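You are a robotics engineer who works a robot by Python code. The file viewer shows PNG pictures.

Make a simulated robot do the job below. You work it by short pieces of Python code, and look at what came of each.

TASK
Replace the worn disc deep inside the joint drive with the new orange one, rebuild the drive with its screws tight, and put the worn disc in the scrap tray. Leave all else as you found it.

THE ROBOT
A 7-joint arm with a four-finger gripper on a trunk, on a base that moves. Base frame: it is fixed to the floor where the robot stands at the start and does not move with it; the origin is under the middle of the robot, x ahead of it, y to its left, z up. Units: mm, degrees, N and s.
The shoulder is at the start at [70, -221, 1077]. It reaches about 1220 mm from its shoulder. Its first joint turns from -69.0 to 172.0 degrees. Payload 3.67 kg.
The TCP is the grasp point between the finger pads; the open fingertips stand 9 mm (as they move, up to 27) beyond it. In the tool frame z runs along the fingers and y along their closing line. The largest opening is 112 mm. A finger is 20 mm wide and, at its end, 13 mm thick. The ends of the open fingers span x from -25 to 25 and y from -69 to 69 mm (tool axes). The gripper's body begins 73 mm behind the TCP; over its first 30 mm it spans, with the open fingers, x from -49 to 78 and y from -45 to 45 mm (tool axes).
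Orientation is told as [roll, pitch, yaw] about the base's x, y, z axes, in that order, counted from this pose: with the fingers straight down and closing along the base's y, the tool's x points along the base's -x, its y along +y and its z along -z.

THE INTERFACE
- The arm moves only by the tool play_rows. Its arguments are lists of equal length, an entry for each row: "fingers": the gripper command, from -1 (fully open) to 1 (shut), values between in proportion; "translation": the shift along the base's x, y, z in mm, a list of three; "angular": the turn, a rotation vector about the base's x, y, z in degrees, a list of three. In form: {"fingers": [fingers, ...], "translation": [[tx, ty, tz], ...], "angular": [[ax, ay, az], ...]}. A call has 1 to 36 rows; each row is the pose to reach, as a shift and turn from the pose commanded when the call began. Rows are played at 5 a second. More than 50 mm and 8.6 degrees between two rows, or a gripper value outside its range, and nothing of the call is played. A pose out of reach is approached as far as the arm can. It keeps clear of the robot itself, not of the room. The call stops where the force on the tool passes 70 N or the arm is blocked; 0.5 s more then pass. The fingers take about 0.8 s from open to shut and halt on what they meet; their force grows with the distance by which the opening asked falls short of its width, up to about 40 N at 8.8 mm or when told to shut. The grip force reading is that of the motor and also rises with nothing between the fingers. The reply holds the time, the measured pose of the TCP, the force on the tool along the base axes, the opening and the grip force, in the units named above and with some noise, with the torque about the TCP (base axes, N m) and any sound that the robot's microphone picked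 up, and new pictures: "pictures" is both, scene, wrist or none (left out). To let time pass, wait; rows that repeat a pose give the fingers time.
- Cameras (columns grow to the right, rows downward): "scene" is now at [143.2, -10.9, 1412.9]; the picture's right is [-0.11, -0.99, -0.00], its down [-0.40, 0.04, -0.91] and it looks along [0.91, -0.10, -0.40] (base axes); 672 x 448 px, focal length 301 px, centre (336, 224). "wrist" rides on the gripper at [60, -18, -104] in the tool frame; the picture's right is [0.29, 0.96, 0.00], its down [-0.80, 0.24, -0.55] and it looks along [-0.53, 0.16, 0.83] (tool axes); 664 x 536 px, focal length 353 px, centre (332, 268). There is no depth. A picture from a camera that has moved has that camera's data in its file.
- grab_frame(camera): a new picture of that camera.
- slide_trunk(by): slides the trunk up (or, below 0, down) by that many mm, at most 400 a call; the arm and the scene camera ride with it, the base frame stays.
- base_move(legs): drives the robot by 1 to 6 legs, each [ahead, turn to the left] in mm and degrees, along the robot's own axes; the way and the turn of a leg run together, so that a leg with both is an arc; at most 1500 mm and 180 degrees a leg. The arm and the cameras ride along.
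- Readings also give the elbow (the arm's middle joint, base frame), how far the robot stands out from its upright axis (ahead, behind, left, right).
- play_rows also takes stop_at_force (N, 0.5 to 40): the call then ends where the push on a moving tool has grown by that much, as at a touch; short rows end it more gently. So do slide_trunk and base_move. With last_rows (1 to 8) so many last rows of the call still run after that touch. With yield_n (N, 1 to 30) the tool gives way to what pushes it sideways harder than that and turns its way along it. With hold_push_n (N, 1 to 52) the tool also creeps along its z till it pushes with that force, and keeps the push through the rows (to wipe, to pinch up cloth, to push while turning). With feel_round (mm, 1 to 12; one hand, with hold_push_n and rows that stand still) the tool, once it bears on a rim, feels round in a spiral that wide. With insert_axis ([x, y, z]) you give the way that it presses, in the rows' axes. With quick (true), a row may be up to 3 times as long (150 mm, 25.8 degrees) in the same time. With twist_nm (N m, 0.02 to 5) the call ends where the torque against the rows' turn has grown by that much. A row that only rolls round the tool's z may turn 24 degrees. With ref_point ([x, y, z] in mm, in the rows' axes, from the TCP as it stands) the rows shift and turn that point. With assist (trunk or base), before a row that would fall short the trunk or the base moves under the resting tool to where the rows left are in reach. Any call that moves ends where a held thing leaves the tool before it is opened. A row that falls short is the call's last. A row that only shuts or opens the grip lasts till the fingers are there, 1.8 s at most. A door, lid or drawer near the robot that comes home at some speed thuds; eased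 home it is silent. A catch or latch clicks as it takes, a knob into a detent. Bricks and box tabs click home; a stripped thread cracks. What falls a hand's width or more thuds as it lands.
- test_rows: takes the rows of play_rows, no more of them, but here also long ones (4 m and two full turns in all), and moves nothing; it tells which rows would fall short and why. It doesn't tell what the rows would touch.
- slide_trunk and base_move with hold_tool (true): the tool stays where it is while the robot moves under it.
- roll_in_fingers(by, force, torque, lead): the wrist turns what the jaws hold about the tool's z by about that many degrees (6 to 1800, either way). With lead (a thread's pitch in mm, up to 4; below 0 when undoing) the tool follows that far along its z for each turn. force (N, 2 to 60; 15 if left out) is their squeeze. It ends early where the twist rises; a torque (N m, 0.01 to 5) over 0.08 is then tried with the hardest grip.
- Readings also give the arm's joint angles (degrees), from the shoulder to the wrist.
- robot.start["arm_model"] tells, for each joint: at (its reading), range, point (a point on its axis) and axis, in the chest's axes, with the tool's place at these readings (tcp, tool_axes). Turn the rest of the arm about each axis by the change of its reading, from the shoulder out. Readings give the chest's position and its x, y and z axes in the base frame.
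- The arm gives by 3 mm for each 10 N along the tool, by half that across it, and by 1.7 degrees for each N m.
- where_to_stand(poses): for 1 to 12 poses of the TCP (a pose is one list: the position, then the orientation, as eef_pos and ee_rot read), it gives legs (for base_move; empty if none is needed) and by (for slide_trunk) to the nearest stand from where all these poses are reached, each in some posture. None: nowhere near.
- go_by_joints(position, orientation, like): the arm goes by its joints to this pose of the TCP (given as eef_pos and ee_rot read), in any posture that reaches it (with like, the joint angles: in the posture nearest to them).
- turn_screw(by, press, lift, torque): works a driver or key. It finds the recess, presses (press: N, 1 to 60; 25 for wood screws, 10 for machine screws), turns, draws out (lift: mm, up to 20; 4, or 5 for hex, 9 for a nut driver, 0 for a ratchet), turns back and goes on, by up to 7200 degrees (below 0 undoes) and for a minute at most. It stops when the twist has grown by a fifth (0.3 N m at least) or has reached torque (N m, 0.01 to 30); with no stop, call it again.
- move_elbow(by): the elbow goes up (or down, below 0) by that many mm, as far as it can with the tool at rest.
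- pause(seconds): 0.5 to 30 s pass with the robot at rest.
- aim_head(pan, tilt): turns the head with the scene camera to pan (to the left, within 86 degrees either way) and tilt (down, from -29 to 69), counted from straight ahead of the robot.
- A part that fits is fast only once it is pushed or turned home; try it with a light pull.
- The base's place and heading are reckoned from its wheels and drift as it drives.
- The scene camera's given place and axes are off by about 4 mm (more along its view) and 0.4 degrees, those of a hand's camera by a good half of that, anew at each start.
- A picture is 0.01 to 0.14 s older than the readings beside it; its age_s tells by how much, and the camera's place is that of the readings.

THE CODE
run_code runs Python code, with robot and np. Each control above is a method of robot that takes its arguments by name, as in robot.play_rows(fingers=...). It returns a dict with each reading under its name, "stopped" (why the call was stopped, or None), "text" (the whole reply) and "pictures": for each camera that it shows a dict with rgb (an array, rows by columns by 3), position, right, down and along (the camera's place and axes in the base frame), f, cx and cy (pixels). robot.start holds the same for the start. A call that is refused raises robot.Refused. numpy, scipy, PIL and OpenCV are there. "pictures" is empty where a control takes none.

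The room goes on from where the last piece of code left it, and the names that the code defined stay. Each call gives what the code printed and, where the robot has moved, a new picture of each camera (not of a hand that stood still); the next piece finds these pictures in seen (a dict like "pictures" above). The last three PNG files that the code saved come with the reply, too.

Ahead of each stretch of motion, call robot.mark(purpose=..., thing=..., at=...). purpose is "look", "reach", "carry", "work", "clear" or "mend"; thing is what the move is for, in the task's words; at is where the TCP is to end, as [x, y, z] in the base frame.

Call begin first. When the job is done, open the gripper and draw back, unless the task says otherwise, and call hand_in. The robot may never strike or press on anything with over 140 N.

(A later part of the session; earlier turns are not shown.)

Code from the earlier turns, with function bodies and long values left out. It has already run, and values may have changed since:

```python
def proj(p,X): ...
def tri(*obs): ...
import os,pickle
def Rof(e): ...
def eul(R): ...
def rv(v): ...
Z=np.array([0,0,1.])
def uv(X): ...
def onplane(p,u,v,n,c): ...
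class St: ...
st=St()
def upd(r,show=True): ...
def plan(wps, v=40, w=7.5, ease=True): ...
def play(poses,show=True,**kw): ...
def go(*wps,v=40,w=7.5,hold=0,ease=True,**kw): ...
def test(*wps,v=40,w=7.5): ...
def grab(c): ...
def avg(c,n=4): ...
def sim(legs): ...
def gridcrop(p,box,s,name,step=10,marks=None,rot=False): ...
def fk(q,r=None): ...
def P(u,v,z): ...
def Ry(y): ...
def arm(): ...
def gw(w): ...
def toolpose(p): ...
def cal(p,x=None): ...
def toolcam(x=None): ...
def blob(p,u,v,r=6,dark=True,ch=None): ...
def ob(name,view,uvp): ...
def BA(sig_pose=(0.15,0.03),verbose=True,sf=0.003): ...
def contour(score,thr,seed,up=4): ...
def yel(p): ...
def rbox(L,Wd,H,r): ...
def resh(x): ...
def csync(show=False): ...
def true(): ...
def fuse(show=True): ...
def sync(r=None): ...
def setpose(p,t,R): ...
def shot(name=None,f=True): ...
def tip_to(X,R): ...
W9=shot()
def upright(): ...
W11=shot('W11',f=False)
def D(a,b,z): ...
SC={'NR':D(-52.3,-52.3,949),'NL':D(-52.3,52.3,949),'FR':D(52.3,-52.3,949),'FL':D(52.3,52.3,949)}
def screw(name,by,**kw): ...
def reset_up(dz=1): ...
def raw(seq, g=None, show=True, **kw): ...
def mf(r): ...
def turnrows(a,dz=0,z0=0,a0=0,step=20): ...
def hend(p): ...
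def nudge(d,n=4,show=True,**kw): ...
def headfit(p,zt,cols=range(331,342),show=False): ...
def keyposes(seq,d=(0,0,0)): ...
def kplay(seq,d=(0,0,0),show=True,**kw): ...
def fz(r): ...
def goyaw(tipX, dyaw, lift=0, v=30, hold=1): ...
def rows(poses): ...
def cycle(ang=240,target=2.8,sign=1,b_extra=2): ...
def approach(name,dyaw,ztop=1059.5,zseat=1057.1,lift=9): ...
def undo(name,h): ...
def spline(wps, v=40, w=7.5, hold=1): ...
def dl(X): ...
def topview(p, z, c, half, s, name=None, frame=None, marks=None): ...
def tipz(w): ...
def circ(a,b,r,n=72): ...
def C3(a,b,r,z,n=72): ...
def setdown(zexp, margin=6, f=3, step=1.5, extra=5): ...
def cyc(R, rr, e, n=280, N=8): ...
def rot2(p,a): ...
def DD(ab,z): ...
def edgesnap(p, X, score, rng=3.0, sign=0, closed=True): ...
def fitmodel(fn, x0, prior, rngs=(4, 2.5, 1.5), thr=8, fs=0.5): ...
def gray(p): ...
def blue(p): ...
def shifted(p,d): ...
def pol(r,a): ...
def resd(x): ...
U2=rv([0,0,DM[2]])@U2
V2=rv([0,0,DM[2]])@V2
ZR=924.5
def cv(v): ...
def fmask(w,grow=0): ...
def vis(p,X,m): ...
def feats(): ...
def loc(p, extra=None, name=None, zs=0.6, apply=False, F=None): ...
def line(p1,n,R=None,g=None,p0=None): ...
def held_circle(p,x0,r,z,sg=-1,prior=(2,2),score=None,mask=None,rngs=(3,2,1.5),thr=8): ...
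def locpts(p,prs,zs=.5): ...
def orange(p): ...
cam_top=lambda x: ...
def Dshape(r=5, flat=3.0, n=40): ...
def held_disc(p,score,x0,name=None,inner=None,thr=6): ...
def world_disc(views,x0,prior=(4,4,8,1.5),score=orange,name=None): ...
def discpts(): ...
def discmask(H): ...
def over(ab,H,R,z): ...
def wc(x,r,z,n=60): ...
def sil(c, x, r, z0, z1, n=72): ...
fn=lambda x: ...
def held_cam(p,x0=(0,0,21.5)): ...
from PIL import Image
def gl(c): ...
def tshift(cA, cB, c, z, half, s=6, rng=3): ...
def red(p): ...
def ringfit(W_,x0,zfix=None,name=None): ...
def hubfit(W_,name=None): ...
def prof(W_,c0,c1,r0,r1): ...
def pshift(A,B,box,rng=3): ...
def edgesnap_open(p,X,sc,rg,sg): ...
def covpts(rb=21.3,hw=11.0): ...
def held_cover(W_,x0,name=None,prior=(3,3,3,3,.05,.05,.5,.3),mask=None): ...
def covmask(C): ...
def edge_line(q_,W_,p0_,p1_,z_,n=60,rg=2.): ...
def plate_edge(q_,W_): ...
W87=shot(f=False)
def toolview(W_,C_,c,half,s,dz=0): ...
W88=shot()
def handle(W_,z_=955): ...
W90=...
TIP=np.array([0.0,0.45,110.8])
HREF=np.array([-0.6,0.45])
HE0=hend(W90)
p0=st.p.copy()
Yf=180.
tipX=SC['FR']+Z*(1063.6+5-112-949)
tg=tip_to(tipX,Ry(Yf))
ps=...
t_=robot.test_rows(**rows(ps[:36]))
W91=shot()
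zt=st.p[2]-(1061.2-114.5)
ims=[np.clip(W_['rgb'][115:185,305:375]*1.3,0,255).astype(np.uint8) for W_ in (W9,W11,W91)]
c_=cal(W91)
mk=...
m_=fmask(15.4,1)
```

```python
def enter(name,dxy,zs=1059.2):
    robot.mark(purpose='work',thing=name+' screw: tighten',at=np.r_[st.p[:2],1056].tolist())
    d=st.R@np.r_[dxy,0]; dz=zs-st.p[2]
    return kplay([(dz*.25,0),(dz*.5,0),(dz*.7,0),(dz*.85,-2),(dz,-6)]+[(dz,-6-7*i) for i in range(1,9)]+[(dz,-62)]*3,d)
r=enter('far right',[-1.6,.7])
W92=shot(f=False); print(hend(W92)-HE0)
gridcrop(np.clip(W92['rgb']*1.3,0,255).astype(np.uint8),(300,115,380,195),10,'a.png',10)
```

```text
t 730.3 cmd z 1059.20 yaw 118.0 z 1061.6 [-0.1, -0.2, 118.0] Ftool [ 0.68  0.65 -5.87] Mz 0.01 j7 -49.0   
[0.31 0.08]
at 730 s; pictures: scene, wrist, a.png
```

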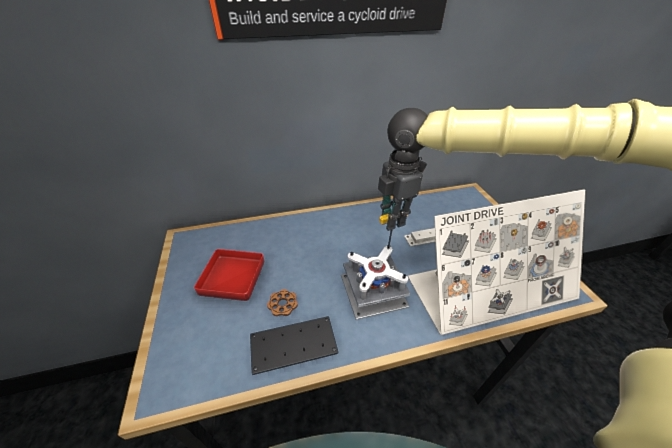

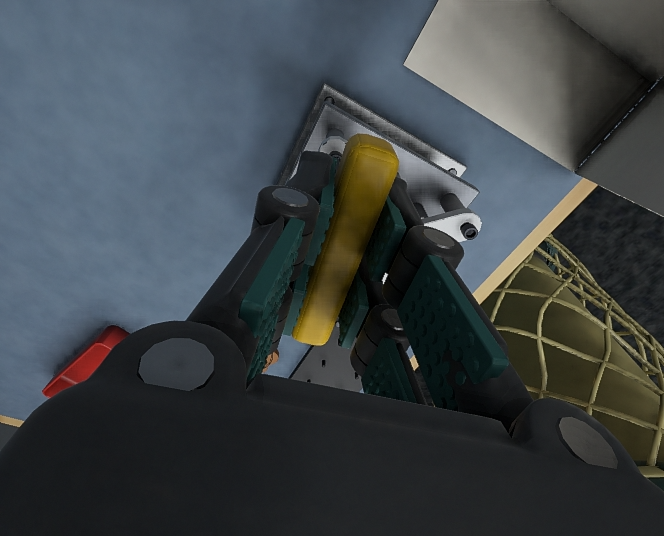

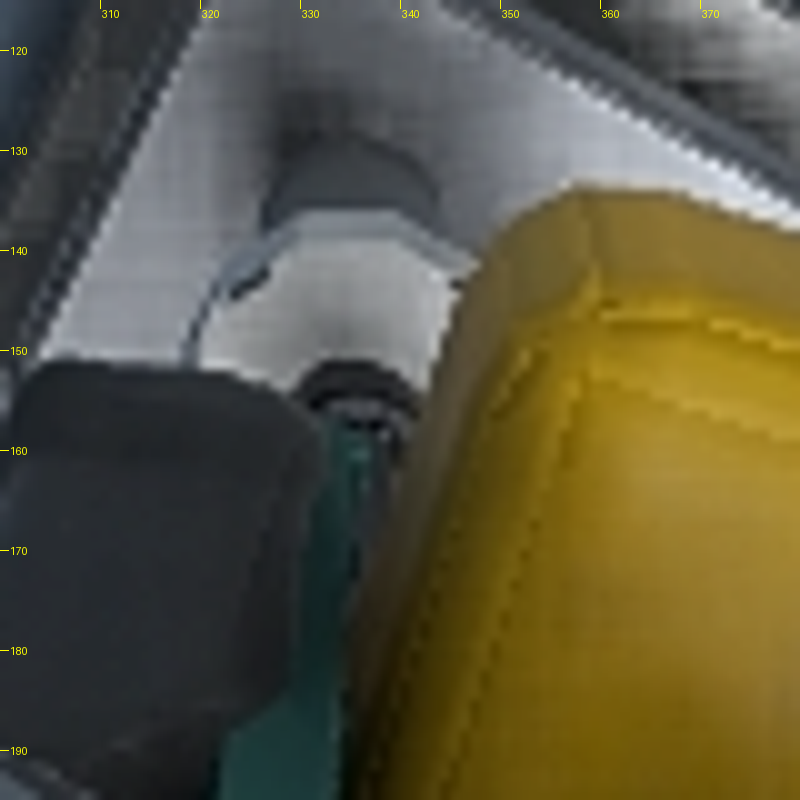

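```python
lat=mf(r)*[1,1,0]
r=kplay(turnrows(-172,step=16,dz=-.1)+[(-.1,-172)]*3,lat*.25,twist_nm=.35); print('height',st.p[2]+.3*fz(r))
W93=shot(f=False); print(hend(W93)-HE0)
gridcrop(np.clip(W93['rgb']*1.3,0,255).astype(np.uint8),(300,115,380,195),10,'a.png',10)
```

```text
t 733.4 cmd z 1059.10 yaw -54.0 z 1061.1 [0.1, 0.0, -54.0] Ftool [-0.88 -0.91 -5.64] Mz 0.01 j7 122.1   
height 1060.7889616958296
[ 0.57 -0.32]
at 733 s; pictures: scene, wrist, a.png
```

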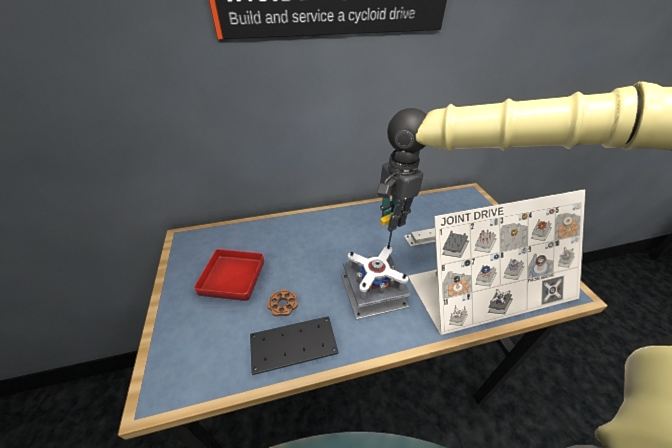

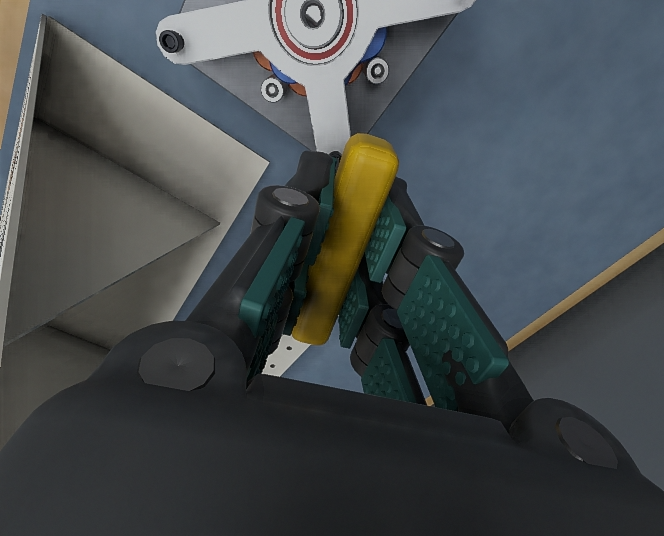

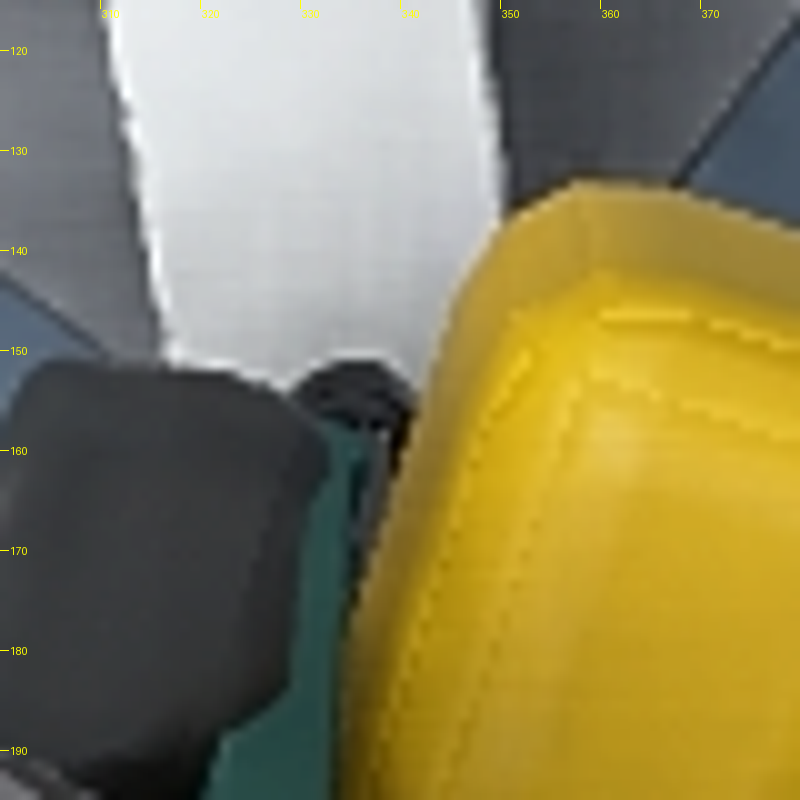

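```python
def tcycle(ang=240,target=4.5,step=21,tw=.35,b_extra=1):
    f0=fz(st.last); lat=mf(st.last)*[1,1,0]
    dz=(f0-target)*.3
    d=lat*.25 if np.linalg.norm(lat)>.8 else np.zeros(3)
    b=ang+b_extra
    r=kplay([(3,0),(6.5+dz,0),(6.5+dz,0)]+turnrows(b,z0=6.5+dz,step=22)+[(6.5+dz,b),(3+dz,b),(dz+1,b)]+[(dz,b)]*3,d,show=False)
    f1=fz(r); l1=mf(r)@st.R; h1=st.p[2]+.3*f1
    if r['stopped'] or f1>target+4: print('not seated',f1,l1,r['stopped']); return None
    r=kplay(turnrows(-b,dz=-b/360,step=step)+[(-b/360,-b)]*3,show=False,twist_nm=tw); f2=fz(r); h2=st.p[2]+.3*f2
    print('t',r['time_s'],'z %.2f F %.1f %.1f height %.2f -> %.2f'%(st.p[2],f1,f2,h1,h2),'lat',l1[:2],(mf(r)@st.R)[:2],'Mz',r['moment'][2],'j7',r['joint angles'][6],'w',r['width'],r['stopped'] or '',r.get('sound',''))
    return h1,h2,r
o=tcycle()
```

```text
t 741.0 z 1058.77 F 5.4 5.4 height 1061.05 -> 1060.40 lat [0.5  0.14] [0.54 0.54] Mz 0.03 j7 122.2 w 15.4
at 741 s; pictures: scene, wrist
```

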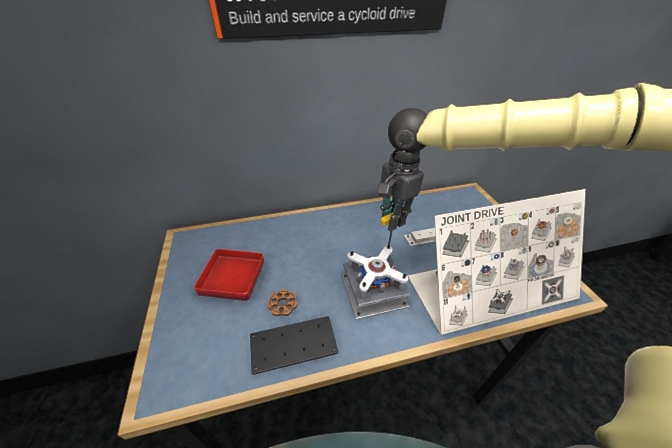

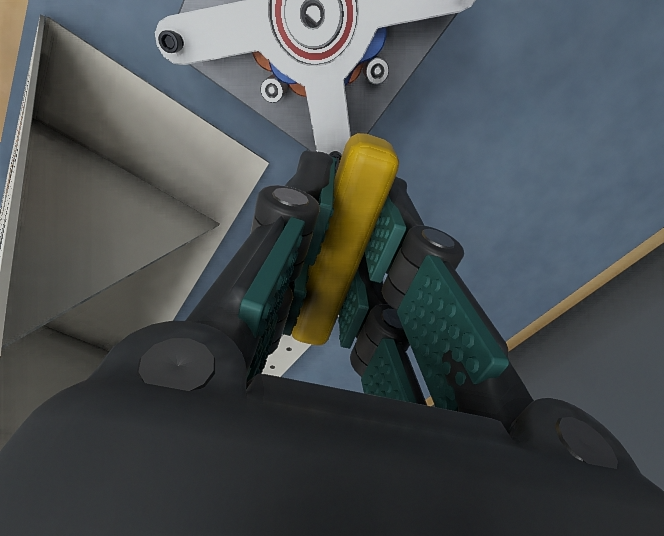

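```python
for i_ in range(3):
    o=tcycle()
    if o is None or o[2]['stopped']: break
```

```text
t 748.6 z 1058.38 F 4.2 -1.7 height 1060.31 -> 1057.87 lat [0.28 0.32] [0.96 0.45] Mz 0.0 j7 122.5 w 15.4  
t 756.2 z 1055.85 F 3.7 3.9 height 1057.62 -> 1057.02 lat [-0.89  0.63] [0.39 0.21] Mz 0.01 j7 122.7 w 15.4  
t 763.8 z 1055.00 F 3.7 4.0 height 1056.78 -> 1056.21 lat [-0.61  0.78] [0.31 0.85] Mz -0.01 j7 122.7 w 15.4
at 764 s; pictures: scene, wrist
```

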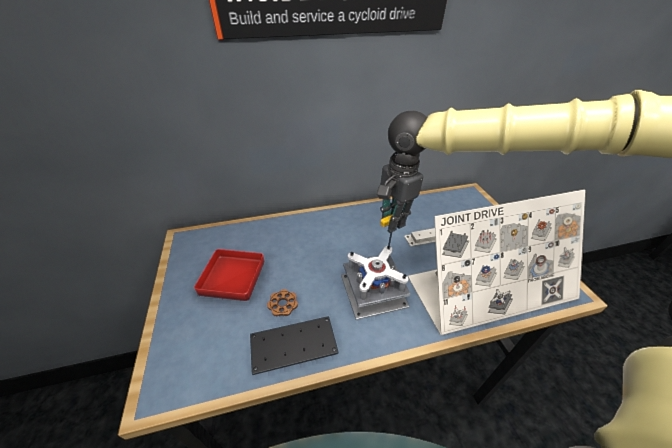

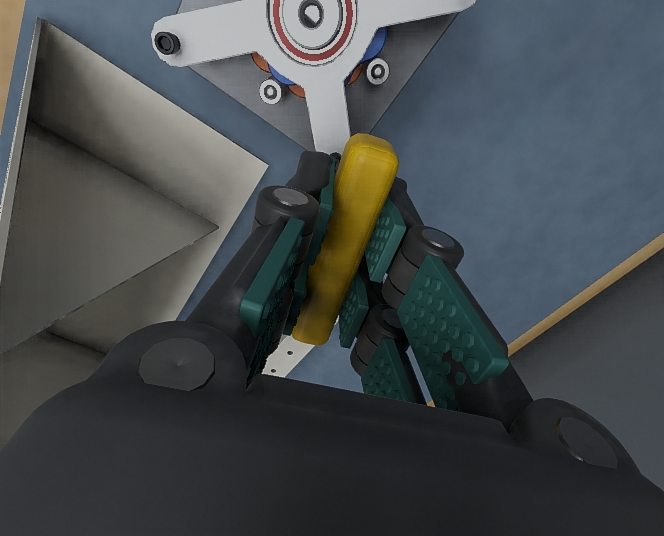

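```python
o=tcycle(step=18)
if o and not o[2]['stopped']: o=tcycle(step=10)
print(o[2]['text'])
```

```text
t 771.8 z 1054.19 F 3.8 4.8 height 1056.00 -> 1055.62 lat [-0.8   0.45] [0.04 0.6 ] Mz -0.03 j7 123.1 w 15.4  
t 778.9 z 1055.57 F 2.7 2.3 height 1055.09 -> 1056.26 lat [-0.8   0.96] [0.66 0.24] Mz -0.01 j7 -32.6 w 15.4 stopped in row 10: the torque grew by the amount asked; the commanded pose is now the measured one 
time_s: 778.9
eef_pos: [990.1, -441.4, 1055.3]
ee_rot: [0.0, -0.2, 101.9]
contact_force: [-0.1, -0.7, 2.3]
moment: [-0.1, 0.01, -0.01]
width: 15.4
grasp_force: 39.8
joint angles: [116.8, 59.5, 62.1, 116.4, -79.9, -80.2, -32.6]
elbow: [786.0, -872.2, 1352.7]
joints allow a turn about the tool's z of: [290.0, -140.0]
trunk travel left (down, up): [-683.0, 157.0]
robot x, y, heading: [280.1, -342.0, 16.7]
stands out: [713.0, 280.0, 300.0, 747.0]
chest position: [279.6, -341.2, 1235.6]
chest axes: [[0.9589, 0.2839, -0.0001], [-0.2839, 0.9589, 0.0007], [0.0003, -0.0006, 1.0]]
head pan, tilt: [-14.0, 42.0]
stopped in row 10: the torque grew by the amount asked; the commanded pose is now the measured one
at 779 s; pictures: scene, wrist
```

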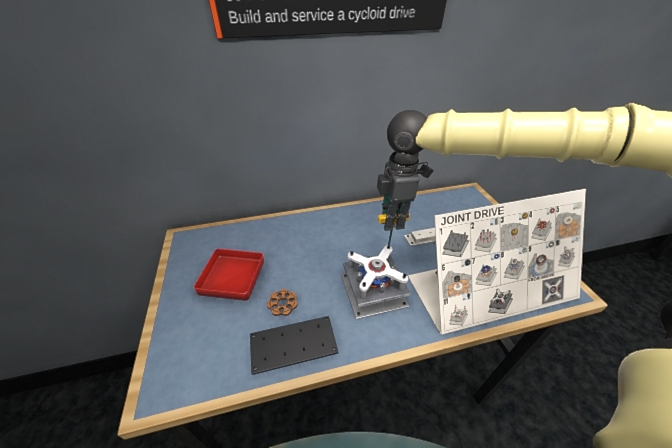

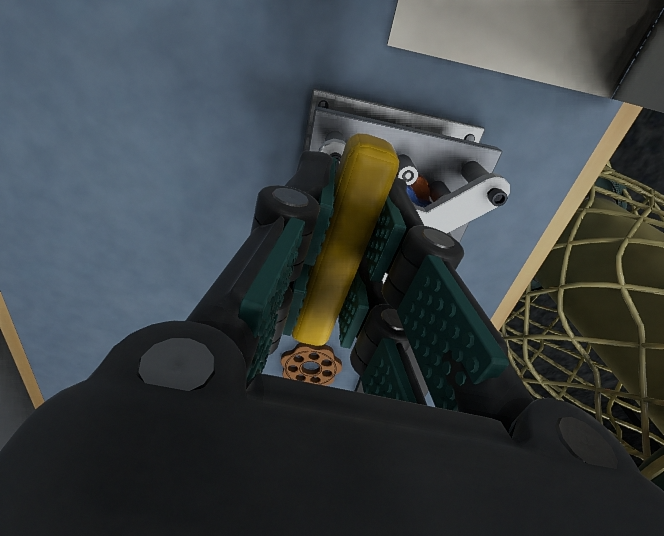

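```python
sync(); Rk=upright(); print(eul(st.R),eul(Rk))
tot=0
for i_ in range(6):
    r=kplay([(-.15 if i_<2 else 0,-2)]+[(-.15 if i_<2 else 0,-3)]*2,show=False); tot+=3
    print(tot,r['ee_rot'],'M',r['moment'],'F',mf(r),'w',r['width'],r['grasp_force'],r['stopped'],r.get('sound',''))
    if r['moment'][2]>.7 or r['stopped']: break
```

```text
[  0.02  -0.11 101.97] [  0.     0.   101.97]
3 [0.2, -0.4, 99.6] M [0.1, 0.02, 0.18] F [-0.8  2.1 -1.1] w 15.4 40.0 None 
6 [0.0, -0.1, 97.0] M [0.01, 0.02, 0.36] F [-0.9  0.8  1.4] w 15.4 39.9 None 
9 [0.1, -0.2, 93.6] M [-0.03, 0.02, 0.44] F [-1.9  1.5  1. ] w 15.4 40.1 None 
12 [0.0, -0.1, 90.6] M [0.01, -0.03, 0.47] F [-1.3  1.2  0.4] w 15.4 40.0 None 
15 [0.1, 0.0, 88.0] M [-0.1, 0.0, 0.51] F [-1.7 -0.2  2.5] w 15.4 39.7 None 
18 [0.2, -0.1, 85.0] M [0.0, -0.04, 0.54] F [-1.   2.1  0.1] w 15.4 40.1 None
at 783 s; pictures: scene, wrist
```

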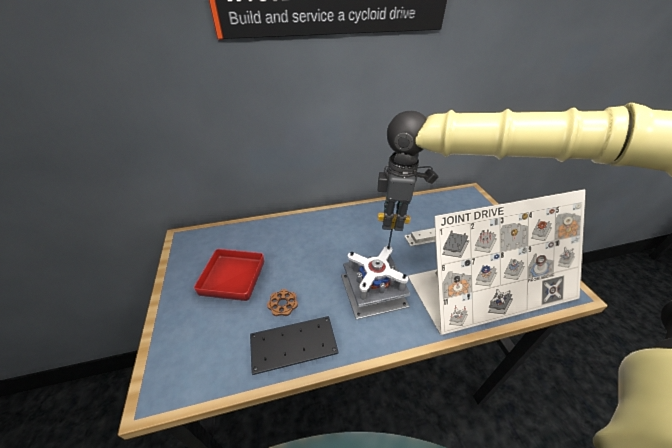

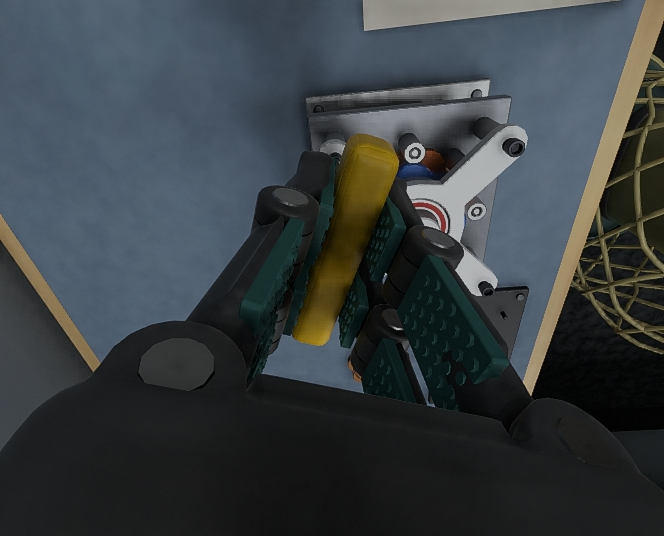

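```python
for i_ in range(5):
    dz_=-.25 if i_<2 else 0
    r=kplay([(dz_,-4),(dz_,-8),(dz_,-10),(dz_,-10)],show=False); tot+=10
    print(tot,r['ee_rot'],'M',r['moment'],'F',mf(r),'w',r['width'],r['grasp_force'],r['stopped'],r.get('sound',''))
    if r['moment'][2]>.93 or r['stopped'] or r['width']>16.2 or r.get('sound'): break
```

```text
28 [0.2, 0.0, 75.2] M [-0.05, 0.0, 0.67] F [-1.6  2.5  0.2] w 15.4 39.3 None 
38 [0.0, 0.0, 65.3] M [-0.03, 0.01, 0.79] F [-0.7  1.   3.5] w 15.4 40.5 None 
48 [0.0, 0.0, 55.5] M [-0.02, 0.05, 0.93] F [-1.2  2.7  2.3] w 15.4 39.9 None 
58 [0.0, 0.1, 45.9] M [-0.03, 0.02, 1.03] F [-0.5  1.3  3.9] w 15.4 39.8 None
at 787 s; pictures: scene, wrist
```

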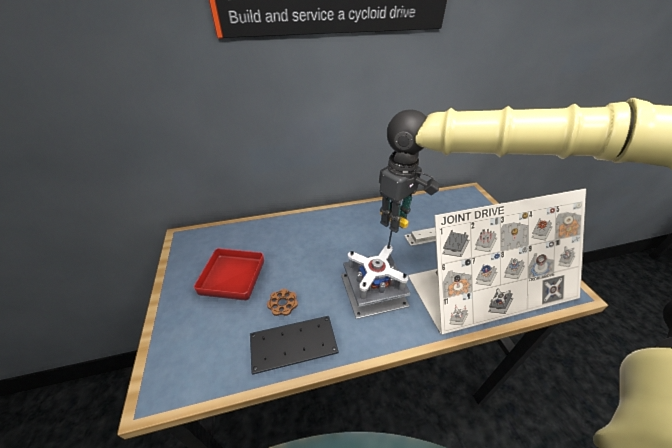

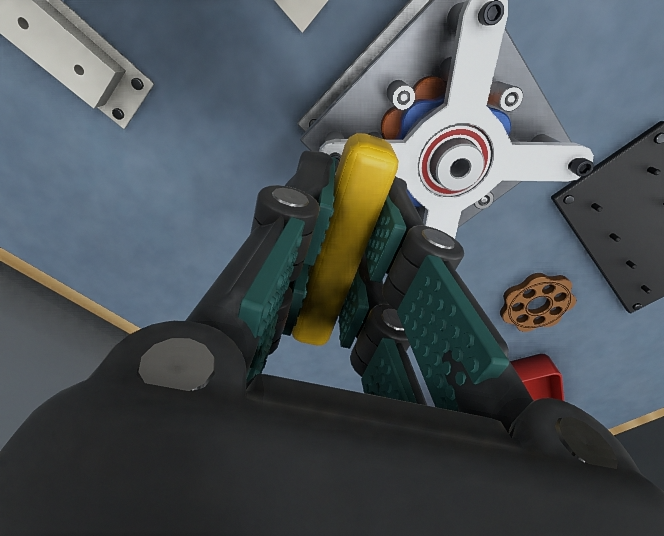

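```python
def scan(o,d=0):
    if isinstance(o,dict) and 'moment' in o: return [(o.get('time_s'),o['moment'],[k_ for k_ in o if k_ not in st.last],o['text'].split('\n')[-1][:150])]
    if d<2 and isinstance(o,(list,tuple)) and len(o)<500: return sum([scan(x,d+1) for x in o],[])
    if d<2 and isinstance(o,dict) and len(o)<500 and d>0: return sum([scan(x,d+1) for x in o.values()],[])
    return []
for k_,v_ in list(globals().items()):
    try:
        s_=scan(v_)
        if s_: print(k_,s_[:6])
    except Exception as e: pass
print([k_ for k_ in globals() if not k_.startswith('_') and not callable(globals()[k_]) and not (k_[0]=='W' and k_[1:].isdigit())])
```

```text
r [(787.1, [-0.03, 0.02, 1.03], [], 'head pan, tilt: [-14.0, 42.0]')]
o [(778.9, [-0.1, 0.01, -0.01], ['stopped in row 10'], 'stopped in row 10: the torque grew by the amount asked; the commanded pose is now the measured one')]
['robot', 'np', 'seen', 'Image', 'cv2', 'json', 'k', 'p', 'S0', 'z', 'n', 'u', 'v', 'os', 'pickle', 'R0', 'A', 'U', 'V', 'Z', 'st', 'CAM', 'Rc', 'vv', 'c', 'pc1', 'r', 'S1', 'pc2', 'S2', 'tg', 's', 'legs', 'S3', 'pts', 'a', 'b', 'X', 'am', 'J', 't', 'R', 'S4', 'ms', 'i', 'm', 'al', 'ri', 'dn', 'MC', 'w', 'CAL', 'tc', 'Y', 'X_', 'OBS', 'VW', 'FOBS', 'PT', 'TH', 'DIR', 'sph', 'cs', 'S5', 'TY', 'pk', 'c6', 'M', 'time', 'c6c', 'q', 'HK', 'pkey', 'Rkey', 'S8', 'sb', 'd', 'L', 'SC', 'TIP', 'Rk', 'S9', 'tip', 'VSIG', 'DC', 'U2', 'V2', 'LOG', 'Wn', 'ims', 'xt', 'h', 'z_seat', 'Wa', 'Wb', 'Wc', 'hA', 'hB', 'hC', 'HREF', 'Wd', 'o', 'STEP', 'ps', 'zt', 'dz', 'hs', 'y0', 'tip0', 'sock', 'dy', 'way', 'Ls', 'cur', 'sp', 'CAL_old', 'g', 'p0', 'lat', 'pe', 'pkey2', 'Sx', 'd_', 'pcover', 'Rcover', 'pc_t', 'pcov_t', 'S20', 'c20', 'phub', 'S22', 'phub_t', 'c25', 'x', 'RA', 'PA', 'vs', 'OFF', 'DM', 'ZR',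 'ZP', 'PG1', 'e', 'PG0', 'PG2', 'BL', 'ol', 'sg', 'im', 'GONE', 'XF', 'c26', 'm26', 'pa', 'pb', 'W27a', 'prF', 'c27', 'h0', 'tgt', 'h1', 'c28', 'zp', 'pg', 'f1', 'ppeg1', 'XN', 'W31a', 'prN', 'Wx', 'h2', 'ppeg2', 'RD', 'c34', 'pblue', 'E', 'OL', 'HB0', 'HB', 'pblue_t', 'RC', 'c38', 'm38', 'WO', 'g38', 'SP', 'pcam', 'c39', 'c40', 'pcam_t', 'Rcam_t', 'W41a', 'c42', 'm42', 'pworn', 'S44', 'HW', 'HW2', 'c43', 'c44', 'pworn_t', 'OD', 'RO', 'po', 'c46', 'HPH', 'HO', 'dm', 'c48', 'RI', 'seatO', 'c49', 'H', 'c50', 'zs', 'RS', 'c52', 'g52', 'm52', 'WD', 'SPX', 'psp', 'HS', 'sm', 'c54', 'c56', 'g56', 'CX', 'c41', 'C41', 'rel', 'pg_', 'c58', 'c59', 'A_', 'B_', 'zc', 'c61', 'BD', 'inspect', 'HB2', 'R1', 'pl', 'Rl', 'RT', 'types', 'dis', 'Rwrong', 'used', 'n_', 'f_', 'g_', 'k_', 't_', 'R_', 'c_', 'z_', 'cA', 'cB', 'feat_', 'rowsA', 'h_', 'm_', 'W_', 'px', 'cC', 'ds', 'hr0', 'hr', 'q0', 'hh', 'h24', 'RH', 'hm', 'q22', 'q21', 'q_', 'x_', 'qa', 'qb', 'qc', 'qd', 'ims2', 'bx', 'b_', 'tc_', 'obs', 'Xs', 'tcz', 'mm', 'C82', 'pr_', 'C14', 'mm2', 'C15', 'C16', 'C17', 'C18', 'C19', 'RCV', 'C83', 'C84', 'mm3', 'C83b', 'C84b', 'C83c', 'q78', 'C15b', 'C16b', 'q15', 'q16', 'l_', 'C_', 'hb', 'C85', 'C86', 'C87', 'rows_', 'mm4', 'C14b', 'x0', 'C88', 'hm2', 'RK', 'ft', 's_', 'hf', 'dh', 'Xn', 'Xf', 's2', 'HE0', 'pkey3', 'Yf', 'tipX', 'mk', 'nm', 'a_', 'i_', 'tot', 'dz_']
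at 787 s; pictures: none, as the robot has not moved
```

```python
yFR=eul(st.R)[2]
robot.mark(purpose='clear',thing='far right screw',at=(st.p+Z*20).tolist())
r=kplay([(0,5),(.5,9),(1.5,10),(5,10),(12,10)])
y_rel=eul(st.R)[2]
tipN=SC['NL']+Z*(1063.6+5-112-949)
t0_=st.p+st.R@TIP
mid=t0_+(tipN-t0_)*.38; mid[2]=tipN[2]+9
robot.mark(purpose='reach',thing='near left screw',at=tip_to(tipN,Ry(184)).tolist())
r=play(spline([(st.p+Z*8+(mid-t0_)*[.2,.2,0],Ry(y_rel+8),None),(tip_to(mid,Ry(102)),Ry(102),None)],v=[15,25],w=8,hold=1))
W94=shot(); W94b=setpose(avg('wrist',10),st.p.copy(),st.R.copy())
def hexview(W_,name_,z_,half=7,s=36,dxy=(0,0)):
    c_=cal(W_); im=topview(c_,z_,SC[name_]+U2*dxy[0]+V2*dxy[1],half,s).astype(float)
    return np.clip(im*2.6,0,255).astype(np.uint8)
ims=[hexview(W94b,'FR',951),hexview(W88,'NL',955),hexview(W88,'NR',955),hexview(W91,'FL',955)]
ims2=[hexview(W87,'NL',955),hexview(W87,'NR',955),hexview(W87,'FL',955),hexview(W93,'NR',955)]
Image.fromarray(np.vstack([np.hstack(ims),np.hstack(ims2)])).save('a.png'); print(yFR,y_rel)
```

```text
t 788.6 cmd z 1066.77 yaw 54.0 z 1065.5 [0.0, -0.4, 53.8] Ftool [0.2 0.1 0.6] Mz 0.03 j7 15.1   
t 790.8 pos [942.3, -415.1, 1075.7] rot [0.1, 0.1, 101.9] F [0.2, 0.1, -0.4] M [-0.03, 0.0, 0.01] w 15.4 gf 39.9 stop None
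    joints allow a turn about the tool's z of: [200.0, -140.0]
  innov [ 0.95  0.08 -0.7 ] [0.51 0.16 0.75] [-0.1   0.06 -0.01] -> est [ 784.05 -666.99 1076.42] [  0.06   0.06 101.99]
43.96733257492671 53.967320566202766
at 791 s; pictures: scene, wrist
```

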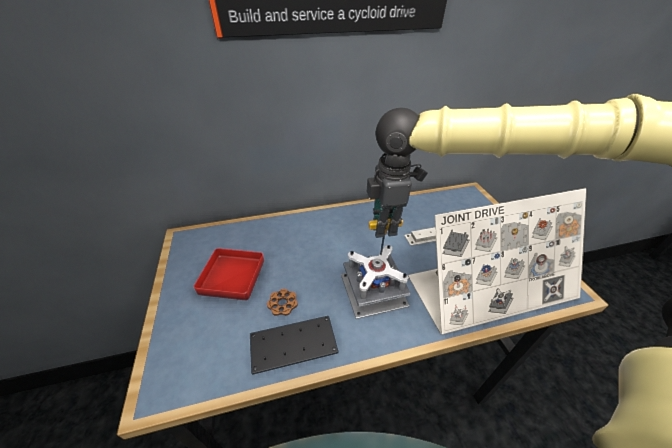

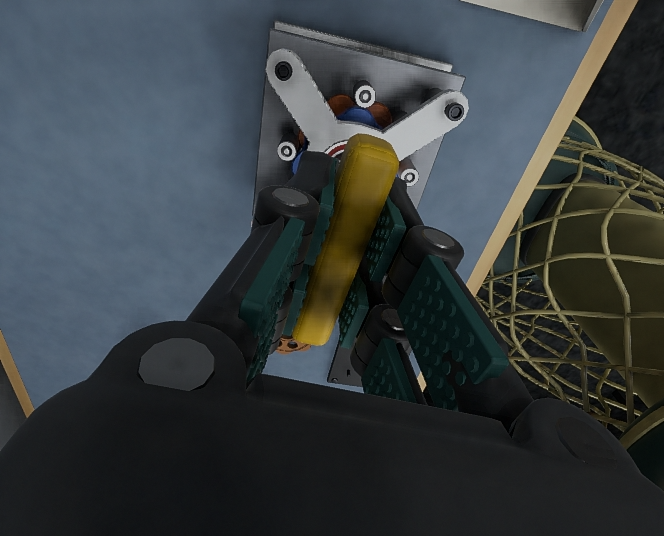

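View a.png

```text
The path a.png is not an absolute path, it should start with `/`. Maybe you meant /a.png?
```

```python
Image.fromarray(np.vstack([np.hstack(ims),np.hstack(ims2)])).save('hex.png'); print(os.getcwd())
```

```text
/workdir/runs/start0
at 791 s; pictures: none, as the robot has not moved
```

```python
Image.fromarray(np.vstack([np.hstack(ims),np.hstack(ims2)])).resize((1800,900),Image.BICUBIC).save('hex.png')
```

```text
at 791 s; pictures: hex.png
```

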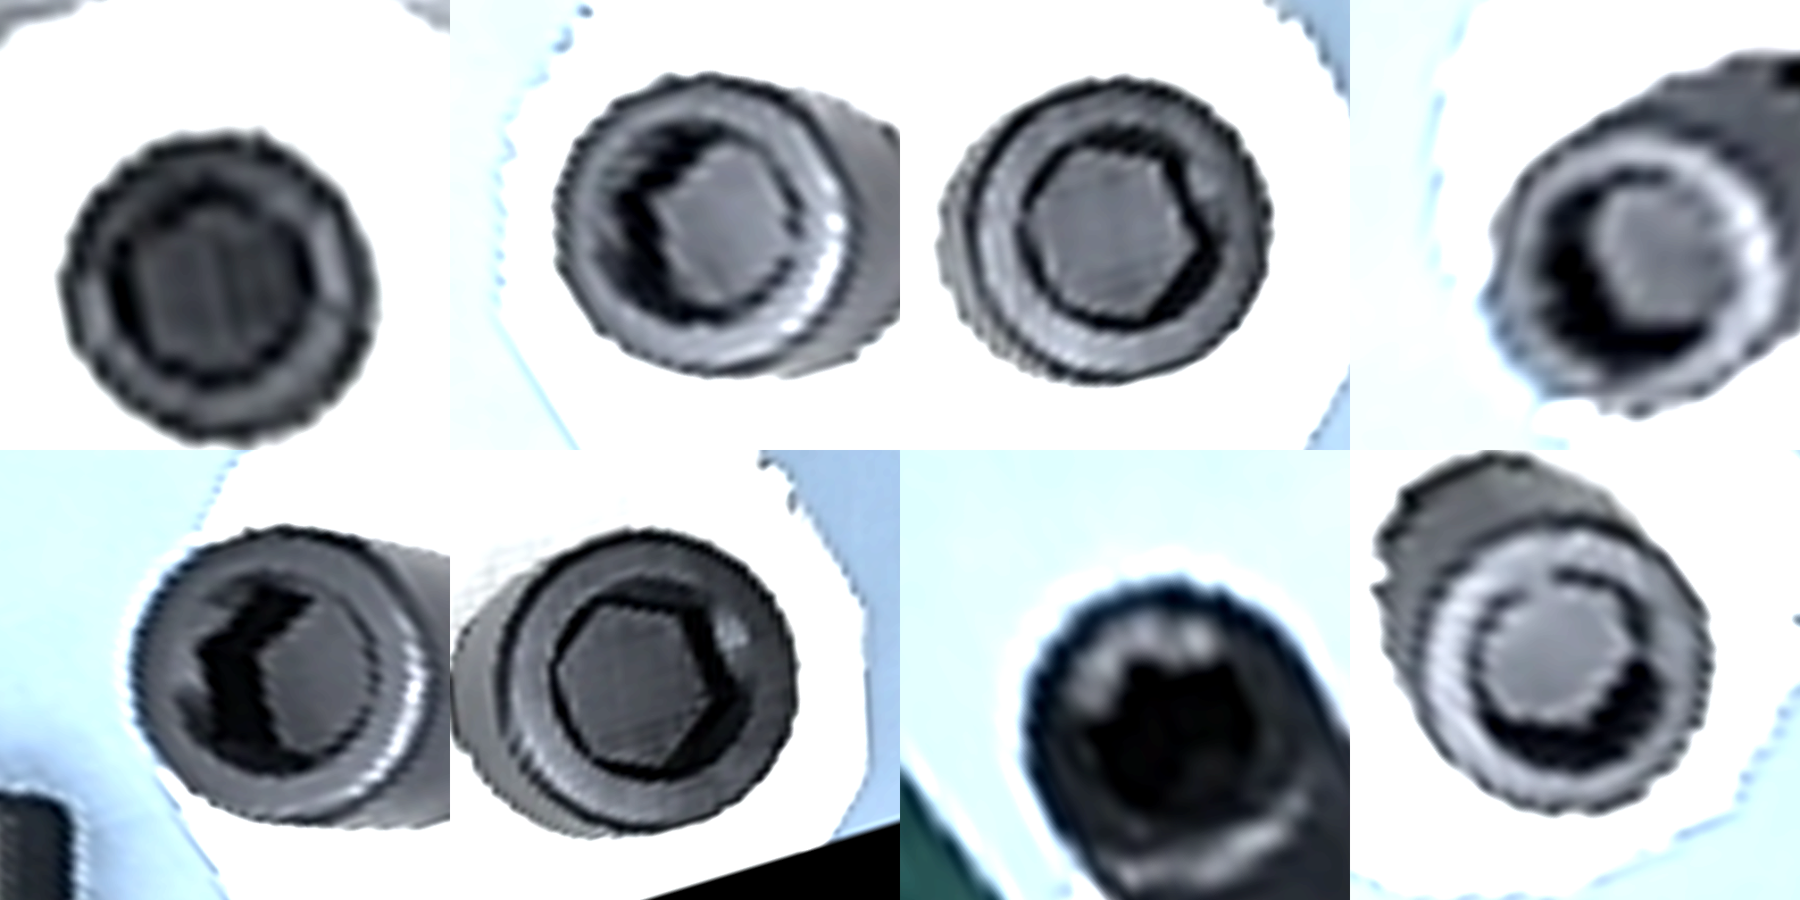

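```python
for W_,z_ in ((W92,1060.96),(W93,1060.79)): print(headfit(W_,z_-946.7,range(331,341)))
def arrive(name,yaw,via=None,label=None):
    tipX=SC[name]+Z*(1062.3+5-112-949); tg=tip_to(tipX,Ry(yaw))
    robot.mark(purpose='reach',thing=(label or name)+' screw',at=tg.tolist())
    r=play(spline((via or [])+[(tg,Ry(yaw),None)],v=22,w=8.2,hold=2),show=False)
    W_=shot(); h=headfit(W_,st.p[2]-946.7,range(331,341),show=True); print(name,'head',h,'j',r['joint angles'],r['stopped'],hend(W_)-HE0)
    return h,W_
t0_=st.p+st.R@TIP
v1=t0_+(tipN-t0_)*.7; v1[2]=t0_[2]-1
h,W95=arrive('NL',182,via=[(tip_to(v1,Ry(160)),Ry(160),None)],label='near left')
c_=cal(W95); mk=[proj(c_,DD(circ(*pol(46,a),6.6,24),ZR)) for a in (0,90,180,270)]+[proj(c_,DD(circ(*pol(73.52,a),5,16),949)) for a in (45,135,225,315)]
gridcrop(W95,(290,0,560,260),6,'a.png',10,marks=mk)
```

```text
[-0.42  0.1 ]
[-0.47  0.46]
  innov [-0.01  1.13 -0.5 ] [ 2.6  -0.15 -0.2 ] [ 0.09 -0.08  0.21] -> est [ 719.38 -601.88 1065.93] [  -0.04    0.04 -177.9 ]
[[331.5  332.5  333.5  334.5  335.5  336.5  337.5  338.5  339.5  340.5 ]
 [151.92 151.14 150.74 150.26 150.06 150.05 150.25 150.39 150.88 151.63]] [-0.08 -0.02 -0.05  0.06  0.08  0.07 -0.    0.05 -0.03 -0.13]
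NL head [-1.22  1.28] j [115.7, 55.7, 67.8, 131.1, -79.7, -80.3, -94.1] None [0.99 0.13]
at 794 s; pictures: scene, wrist, a.png
```

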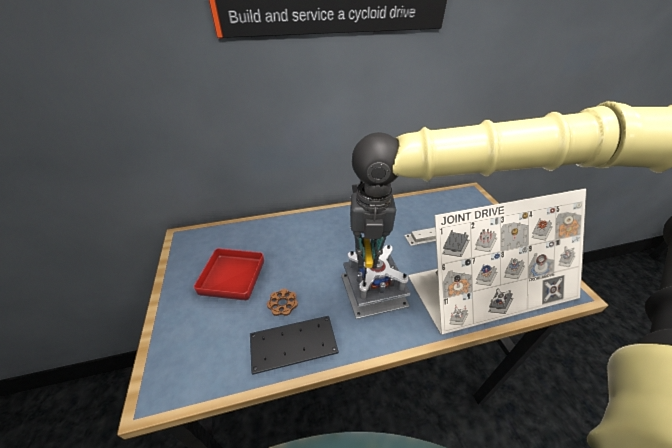

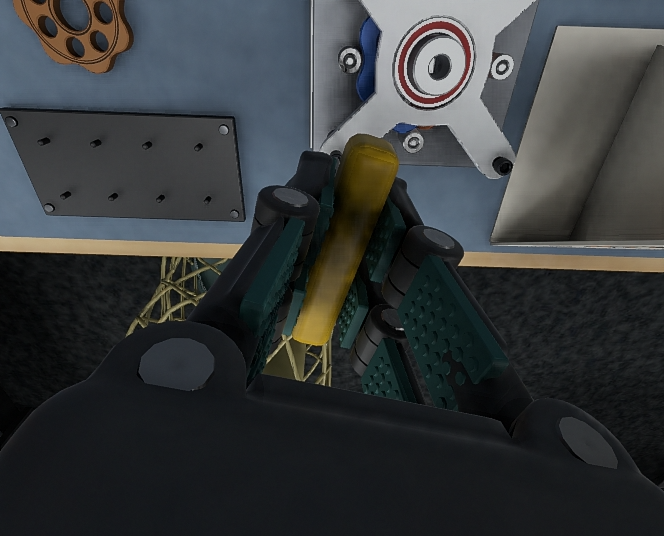

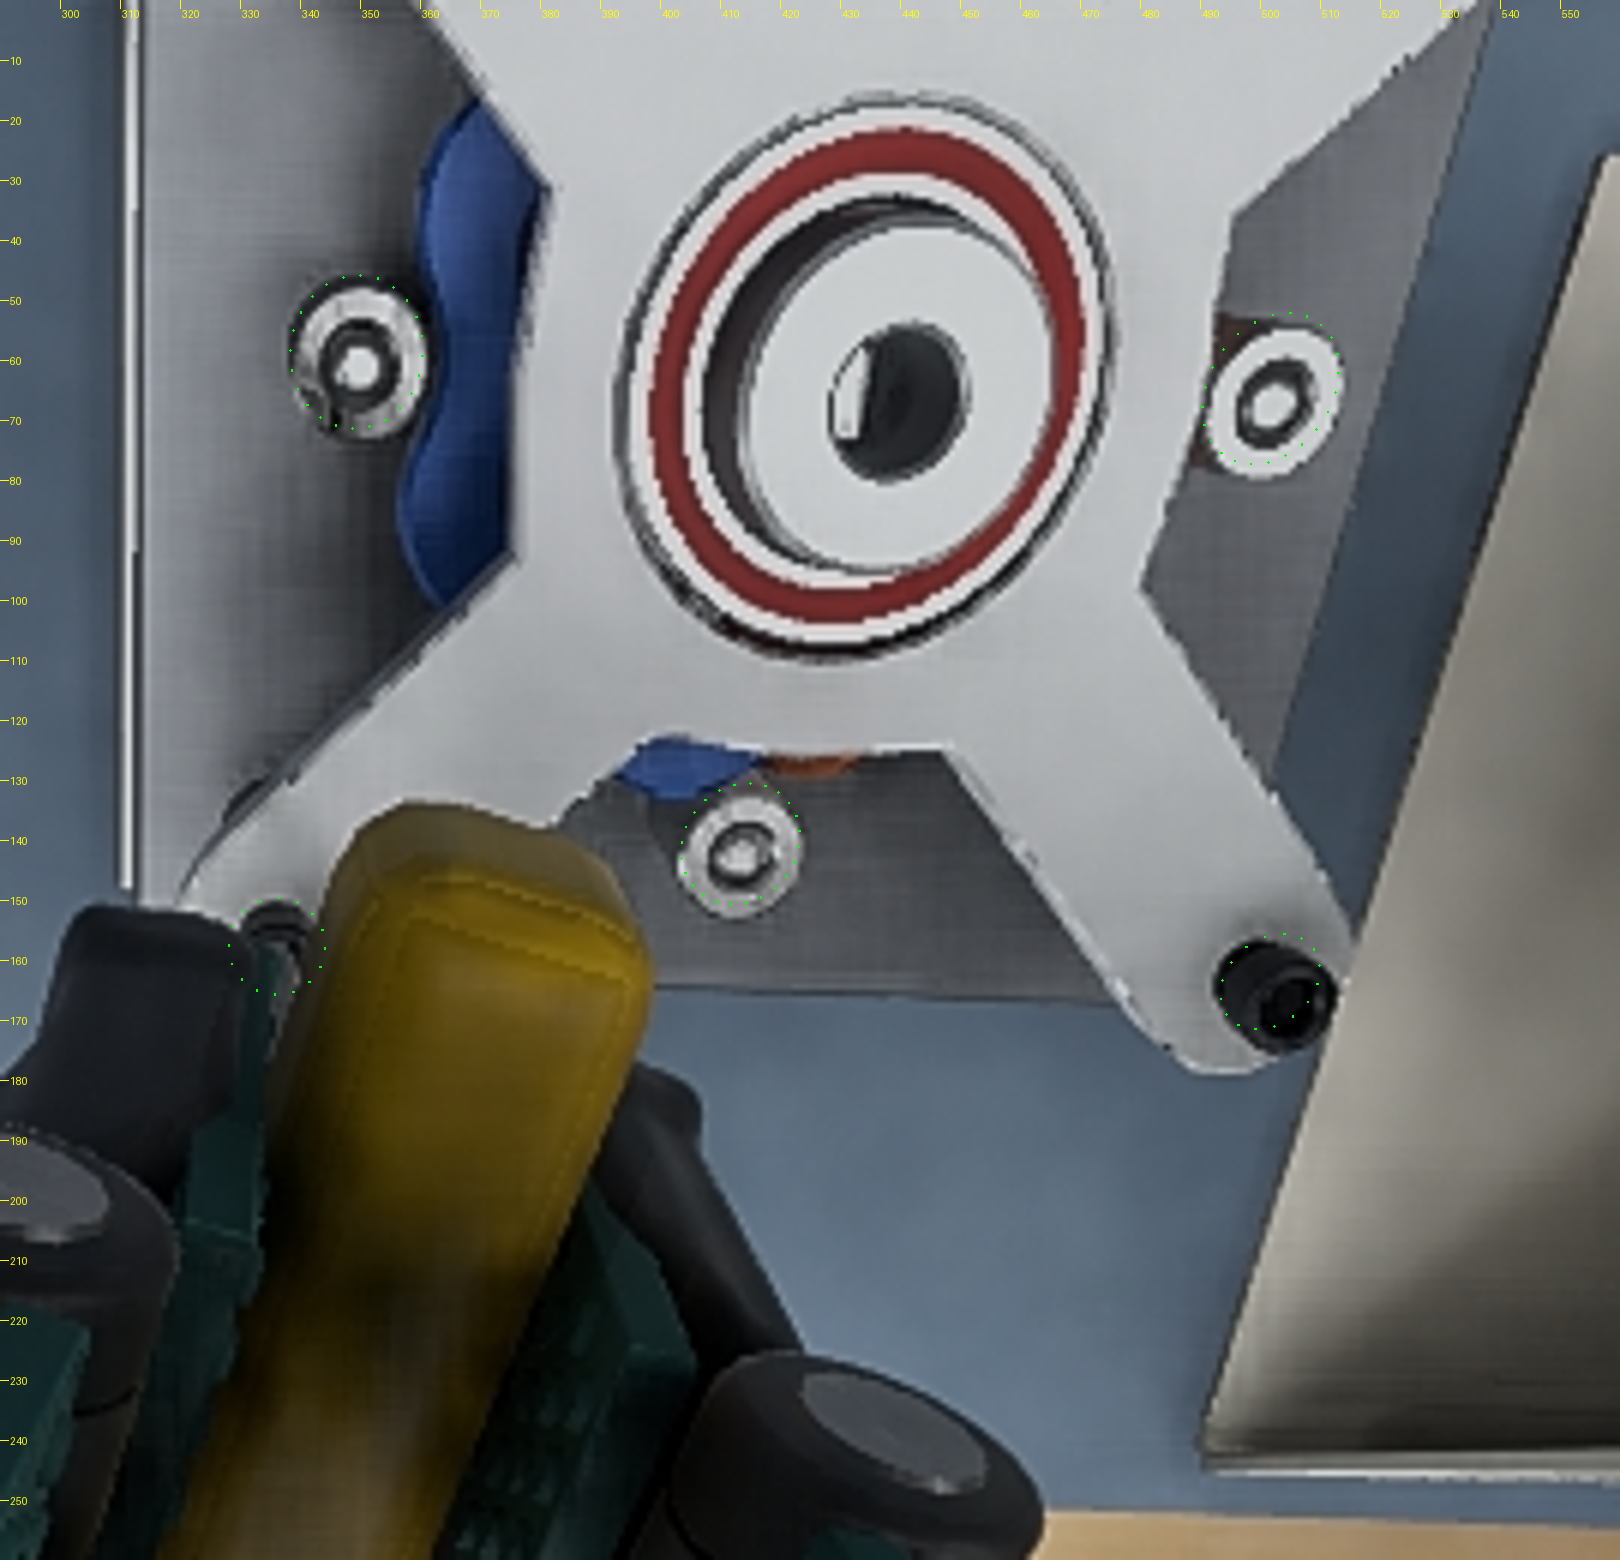

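```python
def enter(name,dxy,zs=1058.0):
    robot.mark(purpose='work',thing=name+' screw: tighten',at=np.r_[st.p[:2],1055].tolist())
    d=st.R@np.r_[dxy,0]; dz=zs-st.p[2]
    r=kplay([(dz*.2,0),(dz*.42,0),(dz*.6,0),(dz*.75,0),(dz*.88,0),(dz,-1)]+[(dz,-2)]*3,d); print('height',st.p[2]+.3*fz(r)); return r
r=enter('near left',[-.9,.7])
W96=shot(f=False); print(headfit(W96,st.p[2]+.3*fz(r)-946.7,range(331,341)))
```

```text
t 795.9 cmd z 1058.00 yaw -179.9 z 1058.1 [0.2, 0.2, -179.7] Ftool [ 1.92  1.49 -3.45] Mz -0.03 j7 -91.7   
height 1059.0339444645688
[-0.04  0.  ]
at 796 s; pictures: scene, wrist
```

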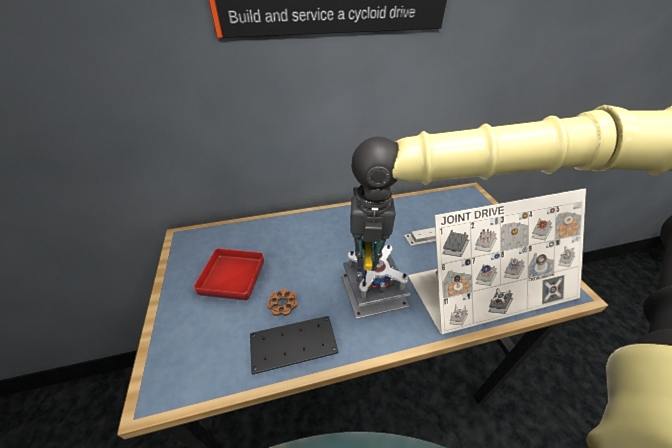

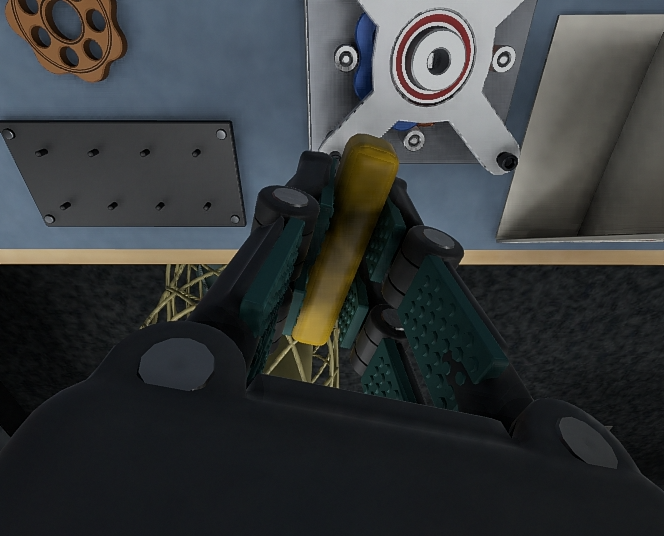

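```python
def rundown(nmax=7):
    r=st.last; lat=mf(r)*[1,1,0]; a=122-r['joint angles'][6]
    r=kplay(turnrows(-a,step=18,dz=-a/360)+[(-a/360,-a)]*3,lat*.25,twist_nm=.35); tot=a; print('height',st.p[2]+.3*fz(r))
    for i in range(nmax):
        if r['stopped']: break
        o=tcycle(step=21 if tot<1150 else 14,b_extra=0,target=4)
        if o is None: return None
        r=o[2]; tot+=240-(122-r['joint angles'][6])
    print('total',tot); return r
r=rundown(6)
```

```text
t 799.2 cmd z 1057.40 yaw -33.6 z 1058.4 [0.2, -0.1, -33.8] Ftool [-0.35  0.86 -5.58] Mz -0.03 j7 121.0   
height 1059.0785926667552
t 806.8 z 1057.21 F 2.8 3.6 height 1058.71 -> 1058.29 lat [0.92 0.91] [-0.08  1.26] Mz 0.04 j7 121.2 w 15.4  
t 814.4 z 1056.43 F 3.5 4.6 height 1058.14 -> 1057.81 lat [0.18 0.49] [-0.31  0.17] Mz -0.02 j7 121.6 w 15.4  
t 822.0 z 1055.95 F 1.5 3.8 height 1057.06 -> 1057.08 lat [0.4  1.67] [-0.44  0.62] Mz -0.01 j7 121.9 w 15.4  
t 829.6 z 1055.21 F 2.5 4.8 height 1056.63 -> 1056.65 lat [-0.96  1.21] [0.32 0.76] Mz 0.04 j7 121.5 w 15.4  
t 838.4 z 1054.78 F 3.3 3.8 height 1056.45 -> 1055.92 lat [0.86 2.16] [0.45 0.01] Mz 0.04 j7 122.0 w 15.4  
not seated 11.28 [ -0.56   0.36 -11.28] None
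at 843 s; pictures: scene, wrist
```

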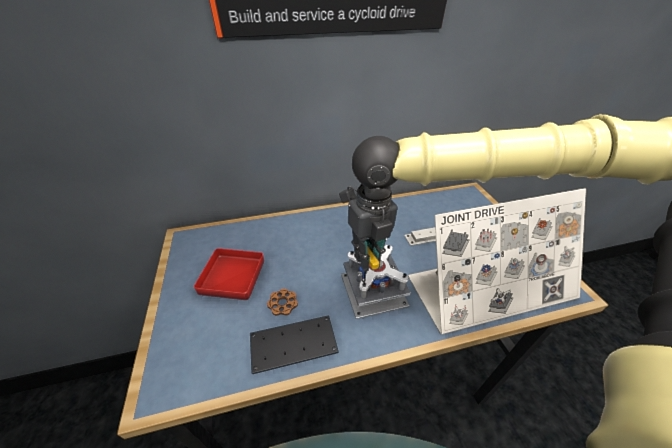

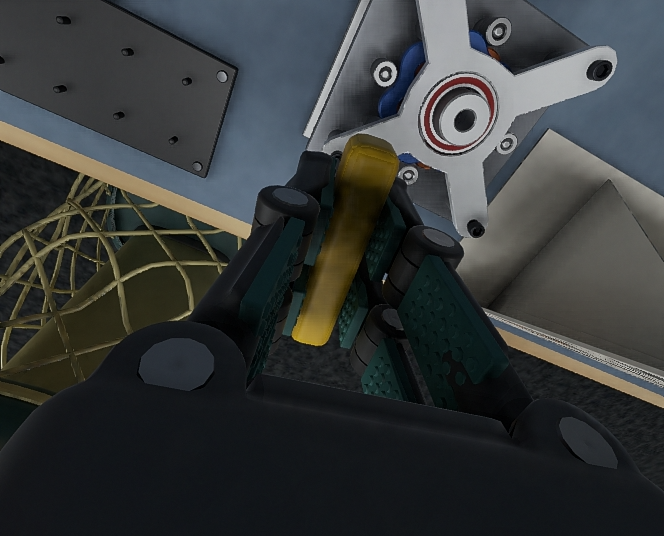

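```python
r=kplay([(.6,3),(.6,6),(.6,6),(.6,2),(.6,-3),(.6,-8),(.6,-8),(.6,-8)]); print('height',st.p[2]+.3*fz(r))
```

```text
t 844.6 cmd z 1055.32 yaw -161.6 z 1055.2 [-0.1, 0.0, -161.6] Ftool [-0.82  0.27 -7.22] Mz 0.01 j7 -109.6   
height 1057.482896012481
at 845 s; pictures: scene, wrist
```

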